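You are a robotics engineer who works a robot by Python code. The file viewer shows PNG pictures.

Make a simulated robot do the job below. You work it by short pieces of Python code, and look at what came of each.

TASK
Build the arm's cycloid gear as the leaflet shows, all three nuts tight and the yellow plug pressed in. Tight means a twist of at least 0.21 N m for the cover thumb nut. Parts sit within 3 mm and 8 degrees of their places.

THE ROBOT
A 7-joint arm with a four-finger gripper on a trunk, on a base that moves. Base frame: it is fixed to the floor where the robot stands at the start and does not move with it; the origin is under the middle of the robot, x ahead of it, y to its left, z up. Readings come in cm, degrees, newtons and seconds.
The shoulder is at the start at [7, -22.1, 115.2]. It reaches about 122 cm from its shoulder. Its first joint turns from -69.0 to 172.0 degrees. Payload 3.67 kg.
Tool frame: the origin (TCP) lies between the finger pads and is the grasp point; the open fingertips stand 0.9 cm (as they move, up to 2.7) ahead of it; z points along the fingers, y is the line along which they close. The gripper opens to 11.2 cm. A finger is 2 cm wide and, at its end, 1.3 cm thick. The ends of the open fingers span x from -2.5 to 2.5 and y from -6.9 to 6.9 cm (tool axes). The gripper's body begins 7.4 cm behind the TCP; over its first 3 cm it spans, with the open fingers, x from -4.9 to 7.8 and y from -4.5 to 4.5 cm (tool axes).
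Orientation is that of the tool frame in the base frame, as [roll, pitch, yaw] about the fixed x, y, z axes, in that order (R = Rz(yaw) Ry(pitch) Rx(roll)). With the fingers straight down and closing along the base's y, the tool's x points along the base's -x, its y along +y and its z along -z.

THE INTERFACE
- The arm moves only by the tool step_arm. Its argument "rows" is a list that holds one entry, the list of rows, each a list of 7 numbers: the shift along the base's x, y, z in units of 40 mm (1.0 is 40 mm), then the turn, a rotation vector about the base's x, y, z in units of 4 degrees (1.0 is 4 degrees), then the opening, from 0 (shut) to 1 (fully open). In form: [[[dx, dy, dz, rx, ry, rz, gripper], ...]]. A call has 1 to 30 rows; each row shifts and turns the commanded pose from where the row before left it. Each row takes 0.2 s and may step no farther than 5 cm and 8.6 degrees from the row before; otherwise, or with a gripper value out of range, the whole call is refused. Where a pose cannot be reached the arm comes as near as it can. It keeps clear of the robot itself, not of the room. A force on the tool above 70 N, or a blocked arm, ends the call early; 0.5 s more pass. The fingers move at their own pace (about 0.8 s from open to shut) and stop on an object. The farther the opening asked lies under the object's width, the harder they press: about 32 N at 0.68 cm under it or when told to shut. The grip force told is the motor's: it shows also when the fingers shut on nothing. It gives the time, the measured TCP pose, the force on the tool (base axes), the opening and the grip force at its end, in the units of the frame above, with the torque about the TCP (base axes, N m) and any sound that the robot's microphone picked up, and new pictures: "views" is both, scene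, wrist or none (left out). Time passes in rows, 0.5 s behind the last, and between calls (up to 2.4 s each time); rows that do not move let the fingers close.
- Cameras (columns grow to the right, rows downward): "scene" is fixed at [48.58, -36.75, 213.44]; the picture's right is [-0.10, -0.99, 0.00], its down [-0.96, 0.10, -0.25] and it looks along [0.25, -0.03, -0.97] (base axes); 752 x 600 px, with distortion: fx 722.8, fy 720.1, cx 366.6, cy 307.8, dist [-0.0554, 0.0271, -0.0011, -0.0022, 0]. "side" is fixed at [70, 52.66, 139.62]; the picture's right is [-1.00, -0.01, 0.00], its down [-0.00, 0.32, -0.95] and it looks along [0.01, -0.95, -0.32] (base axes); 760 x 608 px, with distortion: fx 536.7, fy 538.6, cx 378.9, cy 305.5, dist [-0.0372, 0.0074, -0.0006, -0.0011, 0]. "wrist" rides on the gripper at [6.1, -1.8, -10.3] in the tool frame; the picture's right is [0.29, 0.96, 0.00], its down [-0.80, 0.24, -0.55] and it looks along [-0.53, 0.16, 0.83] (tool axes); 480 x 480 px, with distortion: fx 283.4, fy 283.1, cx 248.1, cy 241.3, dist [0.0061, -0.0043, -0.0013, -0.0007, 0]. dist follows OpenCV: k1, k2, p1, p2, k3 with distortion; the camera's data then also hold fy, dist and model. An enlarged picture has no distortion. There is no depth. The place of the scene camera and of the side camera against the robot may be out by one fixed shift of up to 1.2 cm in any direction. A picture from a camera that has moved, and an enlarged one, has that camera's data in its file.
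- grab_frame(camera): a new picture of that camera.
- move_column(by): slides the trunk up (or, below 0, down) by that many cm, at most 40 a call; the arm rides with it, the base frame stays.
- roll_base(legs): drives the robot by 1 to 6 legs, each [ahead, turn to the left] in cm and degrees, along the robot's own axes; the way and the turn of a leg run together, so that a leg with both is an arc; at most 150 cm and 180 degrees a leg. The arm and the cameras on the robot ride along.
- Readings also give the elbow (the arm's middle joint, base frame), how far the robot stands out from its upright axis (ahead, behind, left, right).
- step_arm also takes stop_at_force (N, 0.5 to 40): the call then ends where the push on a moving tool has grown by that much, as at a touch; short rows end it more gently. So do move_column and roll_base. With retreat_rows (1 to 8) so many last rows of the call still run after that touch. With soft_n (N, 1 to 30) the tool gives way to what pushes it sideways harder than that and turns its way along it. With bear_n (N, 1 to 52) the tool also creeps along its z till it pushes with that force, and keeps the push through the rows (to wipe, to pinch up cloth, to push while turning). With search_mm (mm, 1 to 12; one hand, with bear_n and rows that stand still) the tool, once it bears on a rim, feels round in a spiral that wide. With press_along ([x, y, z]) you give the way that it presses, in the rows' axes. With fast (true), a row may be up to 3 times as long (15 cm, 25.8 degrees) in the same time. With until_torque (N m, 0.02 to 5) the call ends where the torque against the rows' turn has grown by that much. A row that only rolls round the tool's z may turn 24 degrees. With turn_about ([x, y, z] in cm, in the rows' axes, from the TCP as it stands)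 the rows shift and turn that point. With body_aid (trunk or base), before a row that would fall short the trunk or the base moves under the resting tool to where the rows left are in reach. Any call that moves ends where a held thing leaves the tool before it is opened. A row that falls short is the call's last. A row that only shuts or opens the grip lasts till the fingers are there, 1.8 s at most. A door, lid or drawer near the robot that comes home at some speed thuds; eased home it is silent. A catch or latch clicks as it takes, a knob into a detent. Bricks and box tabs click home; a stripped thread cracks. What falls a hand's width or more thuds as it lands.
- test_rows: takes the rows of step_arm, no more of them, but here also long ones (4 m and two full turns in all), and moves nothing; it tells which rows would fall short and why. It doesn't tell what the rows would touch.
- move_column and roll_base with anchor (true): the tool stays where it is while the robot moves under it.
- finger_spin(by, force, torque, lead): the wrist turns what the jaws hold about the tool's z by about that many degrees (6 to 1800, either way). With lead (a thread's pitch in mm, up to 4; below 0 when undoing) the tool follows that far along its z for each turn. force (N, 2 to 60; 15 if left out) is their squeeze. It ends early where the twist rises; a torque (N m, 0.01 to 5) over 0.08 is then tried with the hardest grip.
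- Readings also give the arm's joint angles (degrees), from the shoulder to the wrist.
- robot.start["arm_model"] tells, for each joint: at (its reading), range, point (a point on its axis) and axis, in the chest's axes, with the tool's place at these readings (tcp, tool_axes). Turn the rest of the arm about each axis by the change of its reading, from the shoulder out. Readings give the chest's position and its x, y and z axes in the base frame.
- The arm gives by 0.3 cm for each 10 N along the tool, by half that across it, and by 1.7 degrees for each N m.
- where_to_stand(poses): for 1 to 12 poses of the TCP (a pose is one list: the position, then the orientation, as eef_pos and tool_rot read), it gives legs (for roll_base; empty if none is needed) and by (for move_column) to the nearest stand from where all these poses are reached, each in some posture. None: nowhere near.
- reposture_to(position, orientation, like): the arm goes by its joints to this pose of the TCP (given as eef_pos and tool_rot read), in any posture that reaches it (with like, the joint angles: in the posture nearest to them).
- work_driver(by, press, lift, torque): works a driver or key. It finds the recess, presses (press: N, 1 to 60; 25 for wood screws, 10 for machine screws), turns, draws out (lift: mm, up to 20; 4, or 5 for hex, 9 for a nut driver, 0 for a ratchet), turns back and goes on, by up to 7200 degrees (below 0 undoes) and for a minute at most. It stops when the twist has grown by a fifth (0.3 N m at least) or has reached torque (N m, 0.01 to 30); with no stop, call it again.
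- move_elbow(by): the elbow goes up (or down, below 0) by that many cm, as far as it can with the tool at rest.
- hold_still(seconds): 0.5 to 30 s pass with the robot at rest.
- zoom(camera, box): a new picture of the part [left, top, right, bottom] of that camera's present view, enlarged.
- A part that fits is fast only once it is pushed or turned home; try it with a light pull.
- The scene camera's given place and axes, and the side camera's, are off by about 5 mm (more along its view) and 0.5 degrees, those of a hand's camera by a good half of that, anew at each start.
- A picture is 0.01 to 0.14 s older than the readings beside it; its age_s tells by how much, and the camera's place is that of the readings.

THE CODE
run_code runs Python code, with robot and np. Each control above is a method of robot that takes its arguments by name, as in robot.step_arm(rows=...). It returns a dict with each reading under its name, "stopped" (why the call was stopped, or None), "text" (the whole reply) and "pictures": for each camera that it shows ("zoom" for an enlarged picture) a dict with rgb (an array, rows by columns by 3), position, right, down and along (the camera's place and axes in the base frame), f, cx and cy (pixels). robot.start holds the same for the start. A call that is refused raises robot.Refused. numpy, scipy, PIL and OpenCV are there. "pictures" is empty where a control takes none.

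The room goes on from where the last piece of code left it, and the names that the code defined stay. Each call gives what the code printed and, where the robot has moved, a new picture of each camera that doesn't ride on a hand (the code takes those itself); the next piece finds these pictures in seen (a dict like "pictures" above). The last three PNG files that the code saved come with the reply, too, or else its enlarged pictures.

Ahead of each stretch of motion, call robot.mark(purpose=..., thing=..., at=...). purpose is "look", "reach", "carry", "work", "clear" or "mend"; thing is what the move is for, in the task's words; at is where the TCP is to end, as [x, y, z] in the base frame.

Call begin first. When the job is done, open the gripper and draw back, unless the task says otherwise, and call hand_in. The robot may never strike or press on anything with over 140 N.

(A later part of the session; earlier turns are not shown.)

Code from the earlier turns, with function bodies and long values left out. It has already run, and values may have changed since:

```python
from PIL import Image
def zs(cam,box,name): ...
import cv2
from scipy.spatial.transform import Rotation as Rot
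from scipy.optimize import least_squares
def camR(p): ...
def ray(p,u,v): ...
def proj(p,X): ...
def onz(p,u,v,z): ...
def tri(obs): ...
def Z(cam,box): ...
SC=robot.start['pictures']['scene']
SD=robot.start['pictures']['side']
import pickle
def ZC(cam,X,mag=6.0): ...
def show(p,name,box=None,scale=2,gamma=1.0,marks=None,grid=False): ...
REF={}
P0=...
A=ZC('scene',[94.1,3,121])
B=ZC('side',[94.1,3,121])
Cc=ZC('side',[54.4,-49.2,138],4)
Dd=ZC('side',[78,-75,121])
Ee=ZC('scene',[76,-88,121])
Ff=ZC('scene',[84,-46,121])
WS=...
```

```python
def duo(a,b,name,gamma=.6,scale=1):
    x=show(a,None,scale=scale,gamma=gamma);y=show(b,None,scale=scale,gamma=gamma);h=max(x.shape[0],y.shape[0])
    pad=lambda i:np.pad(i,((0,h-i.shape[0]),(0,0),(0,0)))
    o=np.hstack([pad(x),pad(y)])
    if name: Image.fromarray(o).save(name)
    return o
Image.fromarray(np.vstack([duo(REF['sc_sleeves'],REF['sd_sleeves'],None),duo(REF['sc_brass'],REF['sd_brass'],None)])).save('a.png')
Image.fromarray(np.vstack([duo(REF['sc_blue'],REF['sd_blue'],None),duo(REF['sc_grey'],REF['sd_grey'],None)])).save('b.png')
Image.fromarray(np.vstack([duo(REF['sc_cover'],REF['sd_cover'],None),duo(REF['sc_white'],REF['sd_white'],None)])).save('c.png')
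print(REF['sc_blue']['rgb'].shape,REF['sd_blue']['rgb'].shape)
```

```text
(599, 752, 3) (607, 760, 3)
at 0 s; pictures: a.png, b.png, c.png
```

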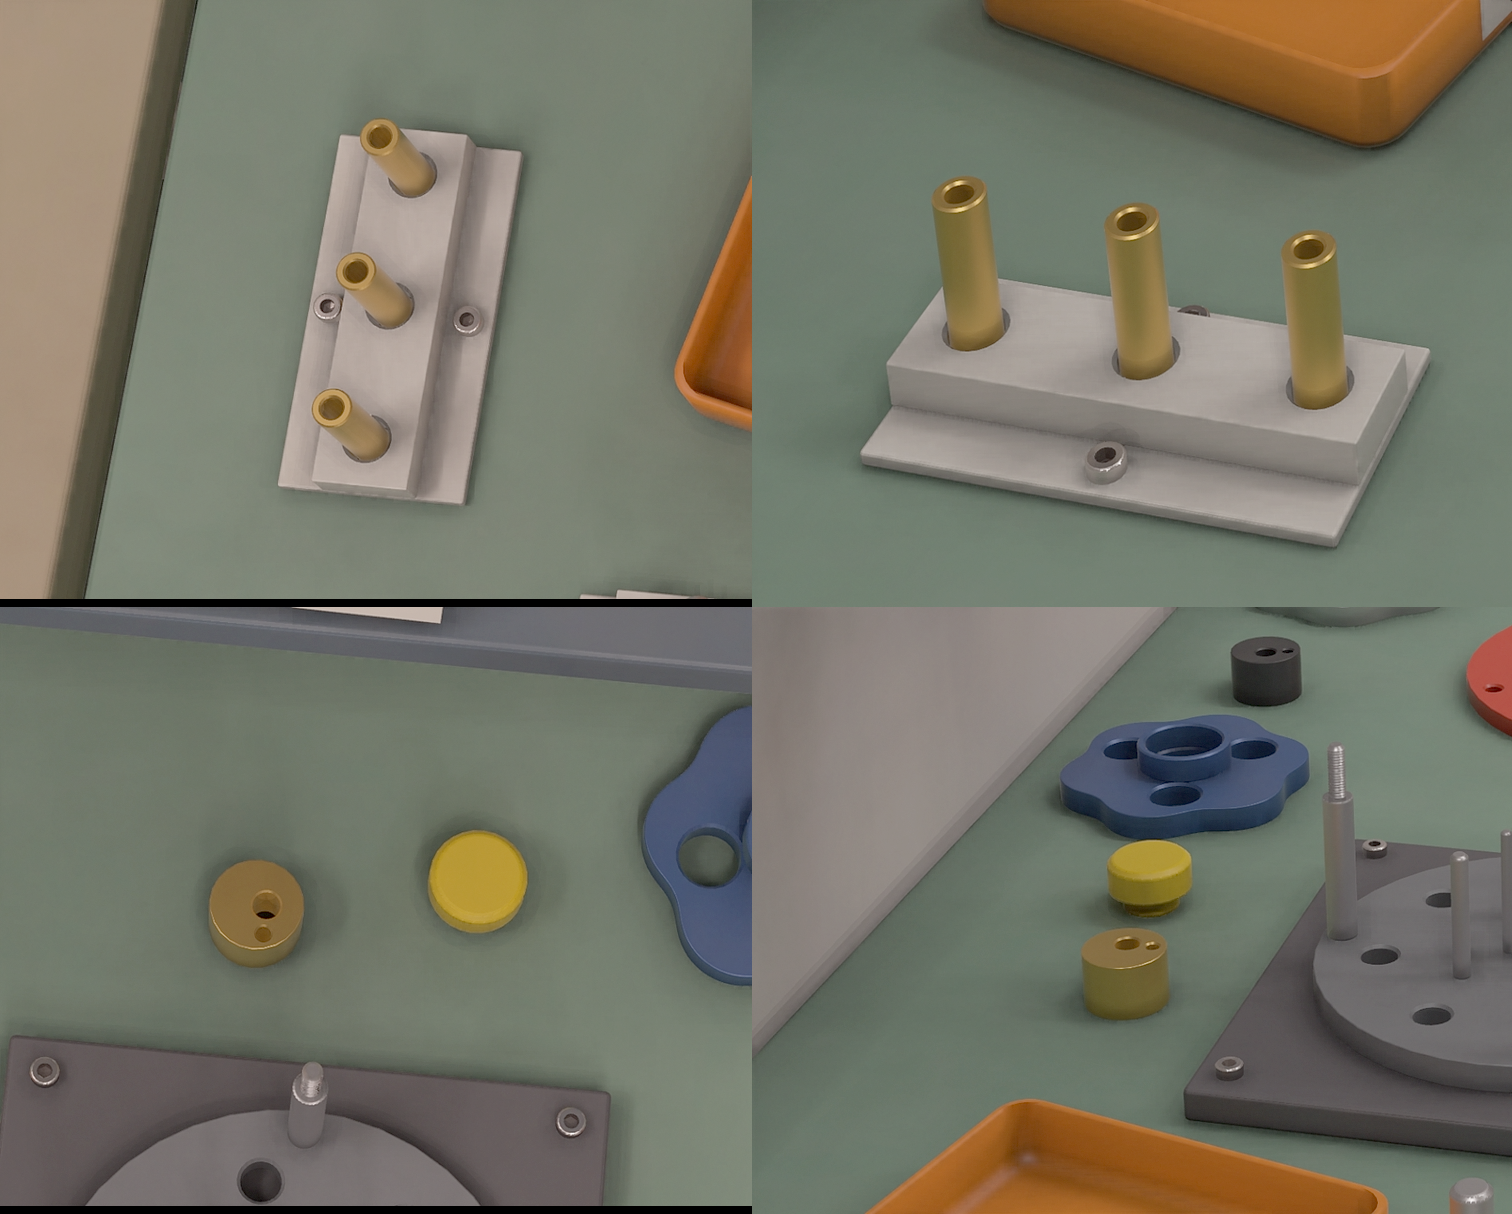

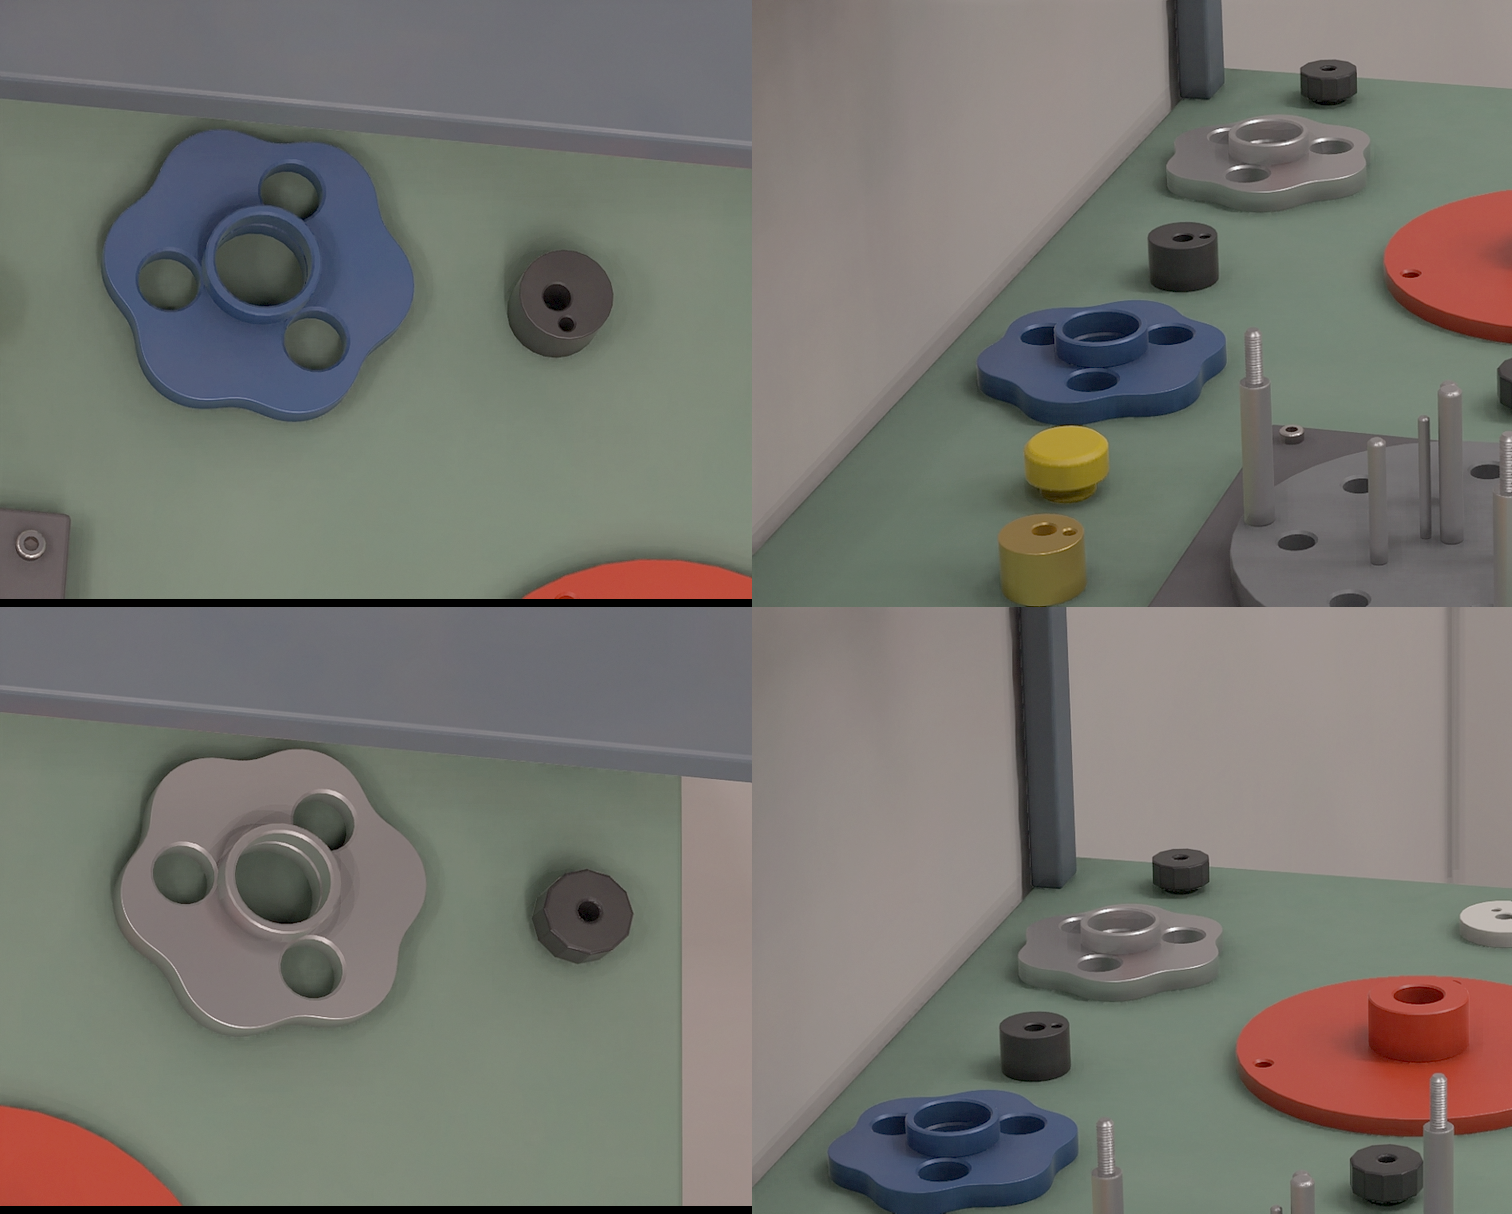

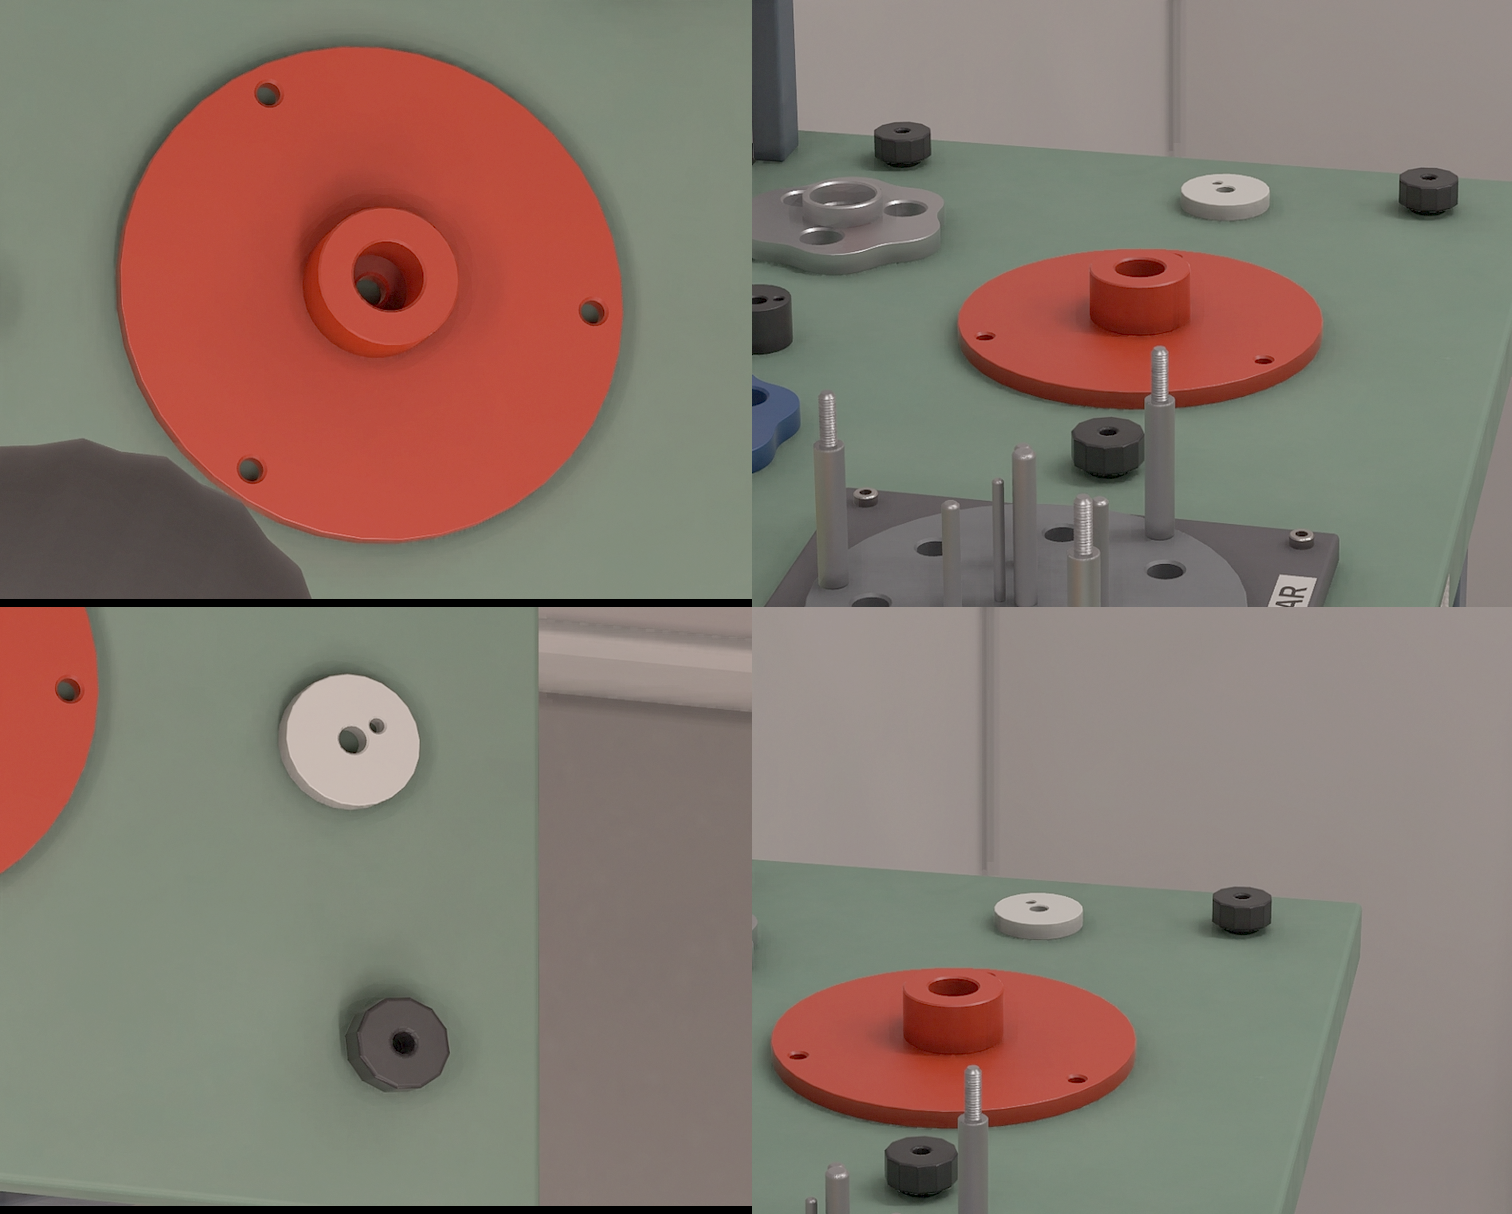

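```python
OBS=[]  # (camname, viewid, pic, ptname, u, v, sigma_px)
def meta(p): return {k:v for k,v in p.items() if k!='rgb'}
def add(cam,p,d,scale=1,off=(0,0),sig=0.8,view=None):
    m=meta(p)
    for k,(u,v) in d.items(): OBS.append((cam,view,m,k,(u-off[0]+.5)/scale-.5,(v-off[1]+.5)/scale-.5,sig))
add('scene',REF['sc_base'],dict(h1=(701,268),h2=(448,427),h3=(418,723),h4=(637,934),h5=(941,896),h6=(1096,639),h7=(987,361),sF=(804,47),sL=(325,695),sR=(1154,776),shaft=(759,523),key=(761,481),o1=(631,394),o2=(947,510),o3=(687,720),bFL=(269,46),bFR=(1321,147),bNL=(155,1091)),2,sig=.6)
add('side',REF['sd_base'],dict(h1=(466,709),h2=(571,829),h4=(1061,771),h5=(1056,642),sF=(376,288),sL=(889,497),sR=(1043,200),shaft=(771,402),key=(719,463),o1=(624,508),o3=(925,501),bFL=(163,926),bNL=(1156,1036),bNR=(1326,571),bFR=(455,487),nutC=(939,365),cover=(1003,37),cv1=(693,175),cv2=(1251,222),blkB=(237,102),blkS=(281,99)),2,sig=.6)
add('scene',REF['sc_rack'],dict(p1=(355,285),p2=(572,306),p3=(791,327),p4=(214,479),p5=(433,500),p6=(654,521),p7=(874,543)),1.5)
add('side',REF['sd_rack'],dict(p1=(387,461),p2=(458,318),p3=(521,187),p4=(594,571),p5=(656,417),p6=(713,277),p7=(765,150)),1.5)
add('scene',REF['sc_sleeves'],dict(s1=(379,136),s2=(356,270),s3=(332,407)))
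add('side',REF['sd_sleeves'],dict(s1=(959,193),s2=(1132,220),s3=(1309,248)),off=(752,0))
add('scene',REF['sc_brass'],dict(brB=(266,905),brS=(263,934),plug=(479,877)),off=(0,607))
add('side',REF['sd_brass'],dict(brB=(1127,944),brS=(1152,946),plug=(1150,858)),off=(752,607))
add('scene',REF['sc_blue'],dict(blue=(263,260),bl1=(168,279),bl2=(292,191),bl3=(316,341),blkB=(557,296),blkS=(567,324)))
add('side',REF['sd_blue'],dict(blue=(1101,327),bl1=(1093,380),bl3=(1170,334)),off=(752,0))
add('scene',REF['sc_grey'],dict(grey=(281,878),gr1=(185,873),gr2=(324,820),gr3=(312,966),nutB=(590,911)),off=(0,607))
add('side',REF['sd_grey'],dict(grey=(1120,919),gr1=(1100,963),gr3=(1184,935),nutB=(1181,857)),off=(752,607))
add('scene',REF['sc_cover'],dict(cover=(388,276),cv1=(269,94),cv2=(251,469),cv3=(593,311)))
add('scene',REF['sc_white'],dict(whB=(353,740),whS=(377,726),nutA=(404,1043)),off=(0,607))
add('side',REF['sd_white'],dict(whB=(1039,909),whS=(1031,902),nutA=(1242,897)),off=(752,607))
add('wrist',WS[0],dict(h5=(534,198),h4=(821,270),h3=(918,500),h2=(774,702),h1=(507,741),h7=(295,593),sR=(331,403),sL=(1073,745),sF=(380,1069),shaft=(594,692),o2=(408,611),o3=(729,531),o1=(646,793),bFL=(764,984),brB=(310,1087),brS=(333,1055)),2.5,view='w0',sig=.6)
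add('wrist',WS[1],dict(bFR=(532,181),plug=(546,451),blue=(135,369)),2,view='w0')
show(REF['sc_nutC'],'a.png',scale=1,gamma=.6)
BP=dict(cx=74.35,cy=-42.69,z0=89.2,th=-11.6,Rh=5.17,ph=0.,Ro=2.77,po=45.,Rs=6.65,zs=96.1,zsh=94.8,zo=93.6,zk=93.6,Rk=.9,Rb=7.95,zb=88.6)
def basepts(b):
    def P(R,a,z): a=np.radians(a+b['th']);return np.array([b['cx']+R*np.cos(a),b['cy']+R*np.sin(a),z])
    d={}
    for i in range(7): d['h%d'%(i+1)]=P(b['Rh'],270-360/7*(5-i)+b['ph'],b['z0'])
    for n,a in (('o1',0),('o3',120),('o2',240)): d[n]=P(b['Ro'],a+b['po'],b['zo'])
    for n,a in (('sF',0),('sL',120),('sR',240)): d[n]=P(b['Rs'],a,b['zs'])
    for n,a in (('bFL',45),('bNL',135),('bNR',225),('bFR',315)): d[n]=P(b['Rb']*2**.5,a,b['zb'])
    d['shaft']=P(0,0,b['zsh']);d['key']=P(b['Rk'],0,b['zk'])
    return d
def corr(m,c,vn=None):
    """camera meta corrected by c=(t in cam frame, rotvec deg in cam frame); vn = view noise (world)"""
    R=camR(m);q=dict(m)
    pos=np.array(m['position'],float)+R.T@c[:3]
    R2=Rot.from_rotvec(np.radians(c[3:])).as_matrix().T@R
    if vn is not None:
        pos=pos+vn[:3];R2=R2@Rot.from_rotvec(np.radians(vn[3:])).as_matrix().T
    q['position']=pos;q['right'],q['down'],q['along']=R2
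    return q
CAL={'scene':np.zeros(6),'side':np.zeros(6),'wrist':np.zeros(6)};PT={};VN={}
SAMEZ=[['p%d'%i for i in range(1,8)],['s1','s2','s3'],['nutA','nutB','nutC'],['brB','brS','blkB','blkS'],['whB','whS'],['cv1','cv2','cv3'],['bl1','bl2','bl3','gr1','gr2','gr3'],['blue','grey']]
VSIG={}
EXTRA=[]
def BA(verbose=True):
    global BP
    bk=list(BP);bn=set(basepts(BP))
    free=sorted({o[3] for o in OBS}-bn);views=sorted({o[1] for o in OBS if o[1]})
    for k in free:
        if k not in PT:
            ob=[(o[2],o[4],o[5]) for o in OBS if o[3]==k]
            PT[k]=tri(ob)[0] if len(ob)>1 else onz(*ob[0],88.5)
    x0=np.concatenate([[BP[k] for k in bk]]+[CAL[c] for c in CAL]+[PT[k] for k in free]+[VN.get(v,np.zeros(6)) for v in views])
    groups={}
    for i,o in enumerate(OBS): groups.setdefault(id(o[2]),[]).append(o)
    def unpack(x):
        b=dict(zip(bk,x));i=len(bk);cal={}
        for c in CAL: cal[c]=x[i:i+6];i+=6
        pt={}
        for k in free: pt[k]=x[i:i+3];i+=3
        vn={}
        for v in views: vn[v]=x[i:i+6];i+=6
        pt.update(basepts(b));return b,cal,pt,vn
    def res(x,rep=False):
        b,cal,pt,vn=unpack(x);r=[];out=[]
        for g in groups.values():
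            cam,view,m=g[0][:3];q=corr(m,cal[cam],vn.get(view))
            e=proj(q,[pt[o[3]] for o in g])-np.array([o[4:6] for o in g])
            r.append((e/np.array([o[6] for o in g])[:,None]).ravel())
            if rep: out+=[(cam,view,o[3],ee) for o,ee in zip(g,e)]
        for c in ('scene','side'): r.append(cal[c]/np.array([.8,.8,1,.5,.5,.5]))
        r.append(cal['wrist']/np.array([.2,.2,.3,.3,.3,.3]))
        for v in views: s=VSIG.get(v,(.04,.05));r.append(vn[v]/np.array([s[0]]*3+[s[1]]*3))
        for g in SAMEZ:
            z=np.array([pt[k][2] for k in g if k in pt]);r.append((z-z.mean())/.015)
        for f in EXTRA: r.append(np.atleast_1d(f(b,cal,pt,vn)))
        return out if rep else np.concatenate(r)
    s=least_squares(res,x0,loss='soft_l1',f_scale=2,x_scale='jac',max_nfev=40)
    b,cal,pt,vn=unpack(s.x);BP=b;CAL.update(cal);PT.update(pt);VN.update(vn)
    if verbose:
        print('cost',s.cost,len(s.fun));print({k:round(float(v),3) for k,v in b.items()});print(cal);print(vn)
        print([(o[0],o[1],o[2],o[3].round(1)) for o in res(s.x,True) if np.linalg.norm(o[3])>1.8])
BA()
for k,v in PT.items(): print(k,v,end='; ')
```

```text
cost 35.07568991778578 278
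{'cx': 74.0, 'cy': -42.874, 'z0': 87.724, 'th': -11.895, 'Rh': 5.202, 'ph': 0.044, 'Ro': 2.804, 'po': 45.097, 'Rs': 6.7, 'zs': 94.768, 'zsh': 93.331, 'zo': 92.17, 'zk': 92.142, 'Rk': 0.903, 'Rb': 8.004, 'zb': 87.139}
{'scene': array([-0.372,  0.309,  0.388, -0.273,  0.281,  0.399]), 'side': array([ 0.294,  0.71 , -0.145, -0.237, -0.048,  0.235]), 'wrist': array([-0.05 ,  0.045, -0.085, -0.159,  0.099, -0.016])}
{'w0': array([ 0.001, -0.002,  0.002,  0.003, -0.004,  0.002])}
[('side', None, 'grey', array([0.6, 1.7]))]
bl1 [ 88.269 -57.786  86.523]; bl2 [ 90.73  -62.027  86.52 ]; bl3 [ 85.811 -62.041  86.517]; blkB [ 86.134 -69.417  87.523]; blkS [ 85.227 -69.576  87.522]; blue [ 88.28  -60.616  87.488]; brB [ 87.864 -43.95   87.52 ]; brS [ 86.972 -43.754  87.526]; cover [ 70.287 -70.485  88.52 ]; cv1 [ 76.662 -68.433  86.31 ]; cv2 [ 65.294 -66.018  86.314]; cv3 [ 68.918 -77.057  86.312]; gr1 [ 84.443 -79.085  86.519]; gr2 [ 85.708 -83.748  86.52 ]; gr3 [ 81.01  -82.473  86.521]; grey [ 83.71  -81.704  87.501]; nutA [ 57.113 -84.812  87.08 ]; nutB [ 81.712 -91.216  87.085]; nutC [ 71.475 -57.638  87.082]; p1 [ 76.587 -13.555  91.97 ]; p2 [ 75.713 -17.658  91.969]; p3 [ 74.856 -21.791  91.966]; p4 [ 73.091 -10.678  91.97 ]; p5 [ 72.233 -14.791  91.97 ]; p6 [ 71.368 -18.931  91.967]; p7 [ 70.494 -23.047  91.966]; plug [ 88.069 -50.535  87.446]; s1 [92.452 -4.811 90.892]; s2 [88.337 -3.964 90.887]; s3 [84.215 -3.098 90.884]; whB [ 66.413 -85.434  86.259]; whS [ 66.762 -86.255  86.262]; h1 [ 79.201 -42.783  87.724]; h2 [ 77.171 -38.751  87.724]; h3 [ 72.753 -37.824  87.724]; h4 [ 69.274 -40.7    87.724]; h5 [ 69.354 -45.213  87.724]; h6 [ 72.931 -47.965  87.724]; h7 [ 77.314 -46.883  87.724]; o1 [ 76.346 -41.338  92.17 ]; o3 [ 71.497 -41.61   92.17 ]; o2 [ 74.156 -45.673  92.17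 ]; sF [ 80.556 -44.255  94.768]; sL [ 71.917 -36.505  94.768]; sR [ 69.525 -47.861  94.768]; bFL [ 83.482 -36.691  87.139]; bNL [ 67.817 -33.391  87.139]; bNR [ 64.517 -49.057  87.139]; bFR [ 80.183 -52.356  87.139]; shaft [ 74.    -42.874  93.331]; key [ 74.883 -43.06   92.142];
at 0 s; pictures: a.png
```

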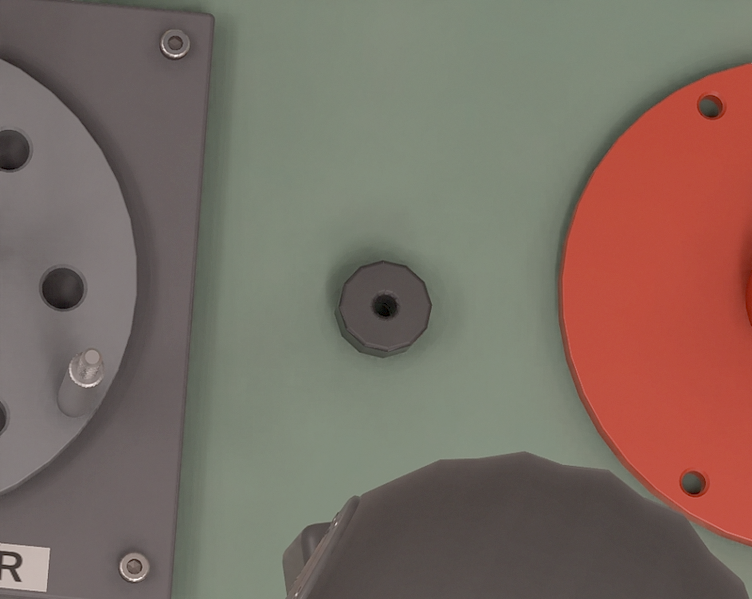

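```python
add('scene',REF['sc_nutC'],dict(nutC=(385,305)))
BA(False)
def CS(p): return corr(p,CAL['scene'])
def CD(p): return corr(p,CAL['side'])
sh1=tri([(CS(A),310,320),(CD(B),391,381)]);sh2=tri([(CS(Ee),730,354),(CD(Dd),491,270)]);sh3=tri([(CS(A),289,297),(CD(B),380,307)])
print(sh1,sh2,sh3)
e1,e2=sh1[0],sh2[0]
tsh=(e2-e1)[:2]/np.linalg.norm((e2-e1)[:2]);nsh=np.array([-tsh[1],tsh[0]]);print(nsh,np.degrees(np.arctan2(nsh[1],nsh[0])))
for k in ['shaft','sF','h1','h7','o1','brB','plug','blue','blkB','grey','nutB','s1','s2','s3']: print(k,round((PT[k][:2]-e1[:2])@nsh,2))
def zat(p,u,v,xy):
    o,d=ray(p,u,v);t=((np.array(xy[:2])-o[:2])@d[:2])/(d[:2]@d[:2]);return o[2]+t*d[2]
q=CD(REF['sd_base'])
print('shoulder',[zat(q,(u+.5)/2-.5,(v+.5)/2-.5,PT[k]) for k,u,v in (('sF',381,393),('sL',891,607),('sR',1043,302))])
# plate corner at the table
c=np.radians(BP['th']);Rz=np.array([[np.cos(c),-np.sin(c)],[np.sin(c),np.cos(c)]])
X=tri([(CS(REF['sc_base']),72/2,1166/2),(q,1218/2,1108/2)]);print(X, zat(q,1217/2,1167/2,X[0]))
print('leg',onz(CD(REF['sd_blue']),1224-752,92,85.5),onz(CD(REF['sd_blue']),1211-752,99,85.5),onz(CD(REF['sd_blue']),1181-752,97,85.5))
print('back edge',onz(CD(REF['sd_blue']),1100-752,186,85.5),onz(CD(REF['sd_blue']),800-752,503,85.5))
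print('front edge',onz(CS(SC),104,387,85.5),onz(CS(SC),655,439,85.5))
print('tray',[onz(CS(SC),u,v,88) for u,v in ((236,237),(323,262),(302,330),(212,298))])
AM=robot.start['arm_model']
def fk(qd):
    T=np.eye(4);pts=[]
    for i in range(7):
        a=np.array(AM['axis'][i]);a=a/np.linalg.norm(a);p=np.array(AM['point'][i])
        pts.append((T@np.r_[p,1])[:3])
        R=Rot.from_rotvec(a*np.radians(qd[i]-AM['at'][i])).as_matrix();M=np.eye(4);M[:3,:3]=R;M[:3,3]=p-R@p;T=T@M
    return (T@np.r_[AM['tcp'],1])[:3],T[:3,:3]@np.array(AM['tool_axes']).T,np.array(pts)
print(fk(AM['at']))
```

```text
(array([ 94.012,   3.181, 118.722]), array([0.03, 0.03])) (array([ 73.78 , -93.193, 118.608]), array([0.06, 0.06])) (array([ 94.021,   3.121, 120.048]), array([0.04, 0.04]))
[ 0.979 -0.205] -11.856126701361925
shaft -10.12
sF -3.42
h1 -5.05
h7 -6.06
o1 -8.14
brB 3.66
plug 5.22
blue 7.49
blkB 7.2
grey 7.35
nutB 7.34
s1 0.12
s2 -4.09
s3 -8.3
shoulder [np.float64(92.85905984107566), np.float64(92.88024322785644), np.float64(92.86928429178766)]
(array([ 66.901, -32.077,  86.694]), array([0., 0.])) 85.66433036151253
leg [ 86.894 -92.329  85.5  ] [ 87.418 -91.357  85.5  ] [ 88.893 -91.638  85.5  ]
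back edge [ 91.176 -80.165  85.5  ] [ 97.638 -49.758  85.5  ]
front edge [71.464  7.702 85.5  ] [ 51.593 -88.26   85.5  ]
tray [array([ 96.263, -17.915,  88.   ]), array([ 89.726, -33.31 ,  88.   ]), array([ 77.496, -28.417,  88.   ]), array([ 85.114, -12.886,  88.   ])]
(array([ 54.44, -49.15,   4.95]), array([[-1.   ,  0.   ,  0.001],
       [ 0.   ,  1.   , -0.001],
       [-0.001, -0.001, -1.   ]]), array([[  6.99, -13.57,   0.01],
       [  6.99, -22.1 ,   0.02],
       [ 10.21, -21.99,  15.28],
       [ 20.72, -23.77,  50.28],
       [ 32.79, -32.42,  44.92],
       [ 54.43, -49.14,  27.1 ],
       [ 54.43, -49.14,  21.6 ]]))
at 0 s; pictures: none, as the robot has not moved
```

```python
LU=np.linalg.norm(np.array(AM['point'][3])-AM['point'][1]);LF=np.linalg.norm(np.array(AM['point'][5])-AM['point'][3]);print(LU,LF)
def shelf_d(P):
    P=np.atleast_2d(P);s=(P[:,:2]-e1[:2])@nsh;z=P[:,2]
    dz=np.maximum(np.maximum(118.65-z,z-120.1),0);d=np.hypot(np.maximum(-s,0),dz)
    # leaflet: from 0.5 behind the edge at z 120.5, leaning back 16 deg
    a=np.array([0.5,120.5]);b=np.array([8.5,149]);Q=np.stack([s,z],1);t=np.clip((Q-a)@(b-a)/((b-a)@(b-a)),0,1)
    return np.minimum(d,np.linalg.norm(Q-a-t[:,None]*(b-a),axis=1))
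def arm_clear(W,E):
    u=(E-W)/np.linalg.norm(E-W);t=np.linspace(0,45,46);rad=np.interp(t,[0,6,9,45],[4.65,4.3,4.9,5.8])
    return (shelf_d(W+t[:,None]*u)-rad).min()
def elbow_for(S,W,sw):
    d=np.linalg.norm(W-S);u=(W-S)/d
    if d>LU+LF: return None
    a=(LU**2-LF**2+d*d)/(2*d);r=np.sqrt(LU**2-a*a);up=np.array([0,0,1.])-u*u[2];up/=np.linalg.norm(up);rt=np.cross(u,up)
    return S+a*u+r*(np.cos(np.radians(sw))*up+np.sin(np.radians(sw))*rt)
TG={'p7':(70.5,-23,93.2),'p4':(73,-10.7,93.2),'s1':(92.45,-4.8,92),'c':(74,-42.9,96),'brass':(87.9,-43.7,90.5),'blue':(88.3,-60.6,90.5),'blk':(86.1,-69.7,90.5),'grey':(83.7,-81.7,90.5),'nutB':(81.7,-91.2,90),'nutA':(57,-84.8,89)}
for dx,dz in ((0,0),(10,0),(10,-15),(10,-25),(15,-25)):
    S=np.array([7+dx,-22.1,115.2+dz]);print('stand',dx,dz)
    for k,t in TG.items():
        W=np.array(t)+[0,0,22.15];o=[]
        for sw in (0,30,60,90):
            E=elbow_for(S,W,sw);o.append(None if E is None else round(arm_clear(W,E),1))
        print('  ',k,round(np.linalg.norm(W-S)),o,end=';')
    print()
```

```text
52.12839341472169 48.13848148830621
stand 0 0
   p7 64 [np.float64(13.3), np.float64(13.3), np.float64(13.3), np.float64(13.3)];   p4 67 [np.float64(13.4), np.float64(13.4), np.float64(13.4), np.float64(13.4)];   s1 87 [np.float64(-0.8), np.float64(-0.8), np.float64(-0.4), np.float64(-0.2)];   c 70 [np.float64(5.5), np.float64(5.5), np.float64(5.5), np.float64(5.5)];   brass 84 [np.float64(-1.8), np.float64(-1.3), np.float64(-0.1), np.float64(1.3)];   blue 90 [np.float64(-3.4), np.float64(-2.6), np.float64(-1.0), np.float64(1.0)];   blk 92 [np.float64(-2.8), np.float64(-2.1), np.float64(-0.7), np.float64(1.1)];   grey 97 [np.float64(-1.5), np.float64(-1.0), np.float64(-0.1), np.float64(1.1)];   nutB 102 [None, None, None, None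];   nutA 80 [np.float64(15.0), np.float64(15.0), np.float64(15.0), np.float64(15.0)];
stand 10 0
   p7 54 [np.float64(13.3), np.float64(13.3), np.float64(13.3), np.float64(13.3)];   p4 57 [np.float64(13.4), np.float64(13.4), np.float64(13.4), np.float64(13.4)];   s1 77 [np.float64(-1.3), np.float64(-1.4), np.float64(-0.9), np.float64(-0.2)];   c 61 [np.float64(5.5), np.float64(5.5), np.float64(5.5), np.float64(5.5)];   brass 74 [np.float64(-3.0), np.float64(-2.4), np.float64(-0.9), np.float64(1.3)];   blue 81 [np.float64(-4.9), np.float64(-4.0), np.float64(-1.9), np.float64(0.9)];   blk 84 [np.float64(-4.7), np.float64(-3.5), np.float64(-1.5), np.float64(1.1)];   grey 89 [np.float64(-3.9), np.float64(-2.8), np.float64(-1.0), np.float64(1.1)];   nutB 95 [np.float64(-2.3), np.float64(-1.5), np.float64(-0.1), np.float64(1.5)];   nutA 74 [np.float64(15.0), np.float64(15.0), np.float64(15.0), np.float64(15.0)];
stand 10 -15
   p7 56 [np.float64(13.3), np.float64(13.3), np.float64(13.3), np.float64(13.3)];   p4 59 [np.float64(13.4), np.float64(13.4), np.float64(13.4), np.float64(13.4)];   s1 79 [np.float64(-0.7), np.float64(-0.8), np.float64(-0.3), np.float64(-0.2)];   c 63 [np.float64(5.5), np.float64(5.5), np.float64(5.5), np.float64(5.5)];   brass 75 [np.float64(-1.5), np.float64(-1.0), np.float64(0.4), np.float64(1.3)];   blue 82 [np.float64(-3.3), np.float64(-2.3), np.float64(-0.3), np.float64(1.3)];   blk 85 [np.float64(-2.9), np.float64(-1.9), np.float64(0.0), np.float64(1.3)];   grey 90 [np.float64(-2.0), np.float64(-1.2), np.float64(0.4), np.float64(1.3)];   nutB 95 [np.float64(-0.4), np.float64(0.2), np.float64(1.3), np.float64(1.8)];   nutA 75 [np.float64(15.0), np.float64(15.0), np.float64(15.0), np.float64(15.0)];
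stand 10 -25
   p7 59 [np.float64(13.3), np.float64(13.3), np.float64(13.3), np.float64(13.3)];   p4 62 [np.float64(13.4), np.float64(13.4), np.float64(13.4), np.float64(13.4)];   s1 81 [np.float64(-0.4), np.float64(-0.4), np.float64(-0.2), np.float64(-0.2)];   c 67 [np.float64(5.5), np.float64(5.5), np.float64(5.5), np.float64(5.5)];   brass 77 [np.float64(-0.4), np.float64(0.1), np.float64(1.2), np.float64(1.3)];   blue 84 [np.float64(-1.8), np.float64(-1.0), np.float64(0.8), np.float64(1.3)];   blk 87 [np.float64(-1.4), np.float64(-0.6), np.float64(1.1), np.float64(1.3)];   grey 92 [np.float64(-0.5), np.float64(0.1), np.float64(1.3), np.float64(1.3)];   nutB 97 [np.float64(1.3), np.float64(1.6), np.float64(1.8), np.float64(1.8)];   nutA 77 [np.float64(15.0), np.float64(15.0), np.float64(15.0), np.float64(15.0)];
stand 15 -25
   p7 55 [np.float64(13.3), np.float64(13.3), np.float64(13.3), np.float64(13.3)];   p4 58 [np.float64(13.4), np.float64(13.4), np.float64(13.4), np.float64(13.4)];   s1 76 [np.float64(-0.5), np.float64(-0.5), np.float64(-0.2), np.float64(-0.2)];   c 63 [np.float64(5.5), np.float64(5.5), np.float64(5.5), np.float64(5.5)];   brass 73 [np.float64(-0.8), np.float64(-0.2), np.float64(1.0), np.float64(1.3)];   blue 80 [np.float64(-2.4), np.float64(-1.5), np.float64(0.5), np.float64(1.3)];   blk 83 [np.float64(-2.0), np.float64(-1.1), np.float64(0.8), np.float64(1.3)];   grey 89 [np.float64(-1.3), np.float64(-0.4), np.float64(1.2), np.float64(1.3)];   nutB 94 [np.float64(0.2), np.float64(0.8), np.float64(1.8), np.float64(1.8)];   nutA 75 [np.float64(15.0), np.float64(15.0), np.float64(15.0), np.float64(15.0)];
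at 0 s; pictures: none, as the robot has not moved
```

```python
RNG=np.array(AM['range'])
def Rtool(yaw,tilt=0.,tdir=None):
    """fingers down; yaw = world azimuth of the tool's +x (camera side). tilt: lean the wrist toward azimuth tdir"""
    R=Rot.from_euler('xyz',[180,0,yaw],degrees=True).as_matrix()
    if tilt:
        a=np.radians(tdir);R=Rot.from_rotvec(np.radians(tilt)*np.array([-np.sin(a),np.cos(a),0])).as_matrix()@R
    return R
def ik(pos,R,chest,sw,q0):
    S=np.array(AM['point'][1]);W=np.array(pos)-chest-22.15*R[:,2];E=elbow_for(S,W,sw)
    def f(q):
        p,Rq,pts=fk(q);return np.r_[p-(np.array(pos)-chest),20*Rot.from_matrix(Rq@R.T).as_rotvec(),pts[3]-E]
    s=least_squares(f,q0);return s.x,np.abs(s.fun).max(),E+chest
chest=np.array([12,0,95.1])
for sw in (45,70,90):
    q=np.array([110,45,-90,90,20,-70,-40.]);print(sw)
    for k,t in list(TG.items())+[('high',(72,-35,104))]:
        q1,e,E=ik(t,Rtool(168),chest,sw,q);print('  ',k,q1.round(0),round(e,2),E.round(0),round(arm_clear(np.array(t)+[0,0,22.15],E),1))
print(robot.test_rows(rows=[[[4,6.5,-5,0,0,-3,0.3]]])['text'])
```

```text
45
   p7 [160.  37.  27. 122. -47. -64.  56.] 0.0 [ 37. -52. 134.] 13.3
   p4 [ 149.   30.   42.  117.  133.   65. -113.] 0.0 [ 45. -46. 133.] 13.4
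   s1 [ 132.   18.   47.   87.  134.   72. -123.] 0.0 [ 58. -36. 127.] -0.4
   c [169.  41.   7. 110. -45. -68.  32.] 0.0 [ 30. -56. 133.] 5.5
   brass [148.  40.  19.  93. -47. -69.  29.] 0.0 [ 43. -55. 128.] -0.0
   blue [148.  45.  11.  80. -46. -72.  13.] 0.0 [ 42. -58. 125.] -1.0
   blk [149.  48.   6.  74. -46. -74.   4.] 0.0 [ 40. -61. 123.] -0.6
   grey [146.  52.   4.  61. -45. -78.  -8.] 0.0 [ 40. -63. 120.] -0.0
   nutB [138.  55.   8.  46. -44. -83. -19.] 0.0 [ 42. -64. 115.] 1.1
   nutA [189.  50. -39.  92. -48. -68. -12.] 0.0 [ 17. -64. 127.] 15.0
   high [172.  37.  15. 111. -40. -75.  37.] 0.0 [ 28. -53. 136.] 10.3
70
   p7 [ 140.   53.   55.  122.  118.   83. -110.] 0.0 [ 42. -62. 120.] 13.3
   p4 [ 128.   41.   69.  117.  117.   83. -100.] 0.0 [ 52. -54. 119.] 13.4
   s1 [117.  27.  72.  87. -66. -86.  67.] 0.0 [ 62. -42. 116.] -0.2
   c [159.  60.  30. 110. -61. -85.  45.] 0.0 [ 32. -66. 120.] 5.5
   brass [134.  55.  47.  93. -67. -85.  40.] 0.0 [ 44. -63. 116.] 1.3
   blue [137.  59.  39.  80. -67. -86.  22.] 0.0 [ 40. -66. 114.] 0.9
   blk [141.  62.  34.  74. -67. -87.  13.] 0.0 [ 38. -67. 113.] 1.2
   grey [ 126.   59. -136.  -45.  113.  -93.   -9.] 0.0 [ 38. -68. 112.] 1.3
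   nutB [ 119.   58. -132.  -29.  112.  -95.  -21.] 0.0 [ 40. -68. 109.] 1.8
   nutA [209.  64. -38.  92. -67. -84.  -2.] 0.0 [ 11. -70. 115.] 15.0
   high [159.  55.  40. 111. -55. -90.  52.] 0.0 [ 33. -63. 124.] 10.3
90
   p7 [ 112.   58.   89.  122.  289.  -99. -283.] 0.0 [ 47. -64. 107.] 13.3
   p4 [ 107.   36.  -85.  260.  106. -102. -281.] 0.0 [ 57. -55. 106.] 13.4
   s1 [ 102.   28.   94.   87.  -80. -100.   71.] 0.0 [ 65. -44. 105.] -0.2
   c [ 131.   70.   68.  110.  -72. -101.   51.] 0.0 [ 36. -70. 108.] 5.5
   brass [ 108.   53.  -97.  -76.   99. -100.   35.] 0.0 [ 46. -66. 105.] 1.3
   blue [ 111.   58. -101.  -64.   97. -100.   17.] 0.0 [ 41. -68. 104.] 1.3
   blk [ 113.   61. -105.  -58.   96. -100.    7.] 0.0 [ 39. -69. 104.] 1.3
   grey [ 113.   62. -107.  -45.   95. -100.   -7.] 0.0 [ 38. -70. 104.] 1.3
   nutB [ 111.   61. -106.  -29.   93. -100.  -20.] 0.0 [ 40. -69. 104.] 1.8
   nutA [ 206.   79. -199.  -75.   98. -100.   -7.] 0.0 [ 11. -73. 104.] 15.0
   high [ 133.   64.   75.  111.  -64. -105.   60.] 0.0 [ 39. -67. 112.] 10.3
every row is in reach
at 0 s; pictures: scene, side
```

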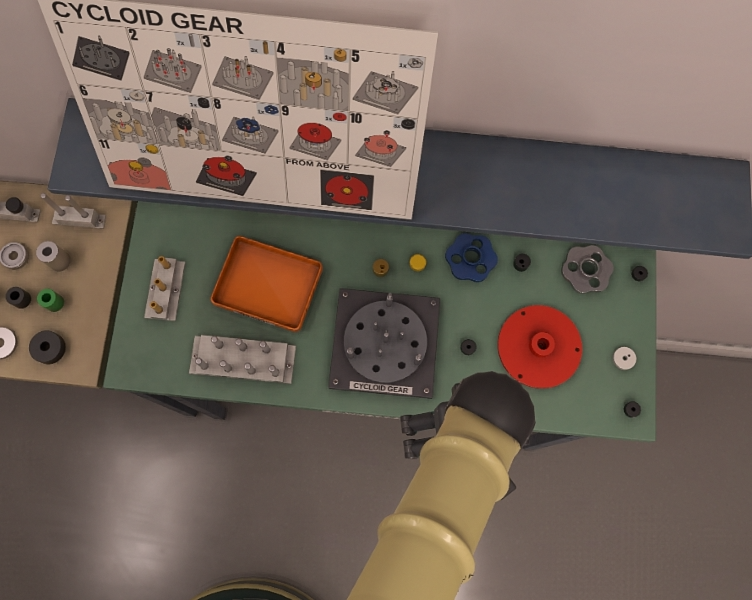

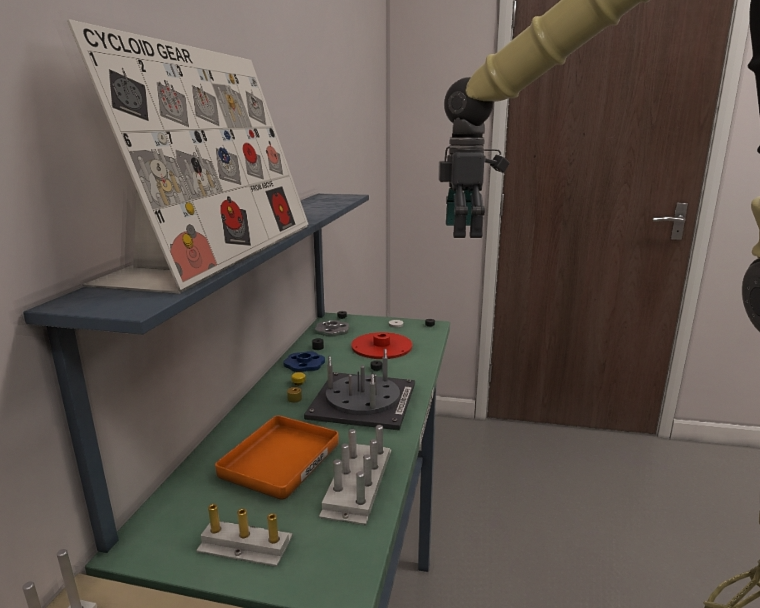

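```python
LOG=[]
ST=robot.start
def note(r,quiet=False):
    global ST
    ST=r;LOG.append({k:v for k,v in r.items() if k!='pictures'})
    if not quiet:
        print('t',r['clock'],'pos',r['eef_pos'],'rot',r['tool_rot'],'F',r['force'],'T',r['ft_torque'],'gap',r['finger_gap'],'gf',r['grip_force'],'elb',r['elbow'],'j',r['joint angles'],'stop',r['stopped'])
        ex=[l for l in r['text'].split('\n') if l.split(':')[0] not in ('clock','eef_pos','tool_rot','force','ft_torque','finger_gap','grip_force','joint angles','elbow','trunk travel left (down, up)','robot x, y, heading','stands out','chest position','chest axes')]
        if ex: print('   ',ex)
    return r
robot.mark(purpose='reach',thing='the first ring pin in its rack',at=[70.5,-23.0,96.2])
r=note(robot.roll_base(legs=[[10,0]]));print(r['robot x, y, heading'],r['chest position'])
r=note(robot.move_column(by=-20));print(r['robot x, y, heading'],r['chest position'],r['chest axes'])
W1=robot.grab_frame(camera='wrist')['pictures']['wrist'];print(meta(W1))
show(W1,'a.png')
```

```text
t 1.4 pos [64.52, -49.29, 119.96] rot [-179.9, -0.2, -179.9] F [1.4, -0.2, 0.3] T [-0.02, 0.05, -0.01] gap 11.2 gf 0.0 elb [30.9, -23.91, 165.4] j [168.0, -0.4, -33.7, 113.6, 8.3, -56.9, -37.7] stop None
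[9.79, 0.18, -0.3] [10.16, -0.15, 115.26]
t 4.5 pos [64.31, -49.29, 100.11] rot [-179.9, -0.1, 180.0] F [0.7, 0.4, 0.5] T [0.03, -0.03, -0.04] gap 11.2 gf 0.0 elb [30.67, -24.06, 145.41] j [168.0, -0.4, -33.8, 113.7, 8.4, -56.8, -37.7] stop None
[9.74, 0.03, -0.2] [9.9, 0.02, 95.21] [[1.0, -0.0012, -0.0002], [0.0012, 1.0, 0.0004], [0.0002, -0.0004, 1.0]]
{'position': array([ 58.33, -51.11, 110.39]), 'right': array([-0.287,  0.958,  0.001]), 'down': array([0.798, 0.239, 0.553]), 'along': array([ 0.53 ,  0.16 , -0.833]), 'f': 283.4, 'cx': 248.1, 'cy': 241.3, 'fy': 283.1, 'dist': array([ 0.006, -0.004, -0.001, -0.001,  0.   ]), 'model': 'radial', 'age_s': 0.032}
at 5 s; pictures: scene, side, a.png
```

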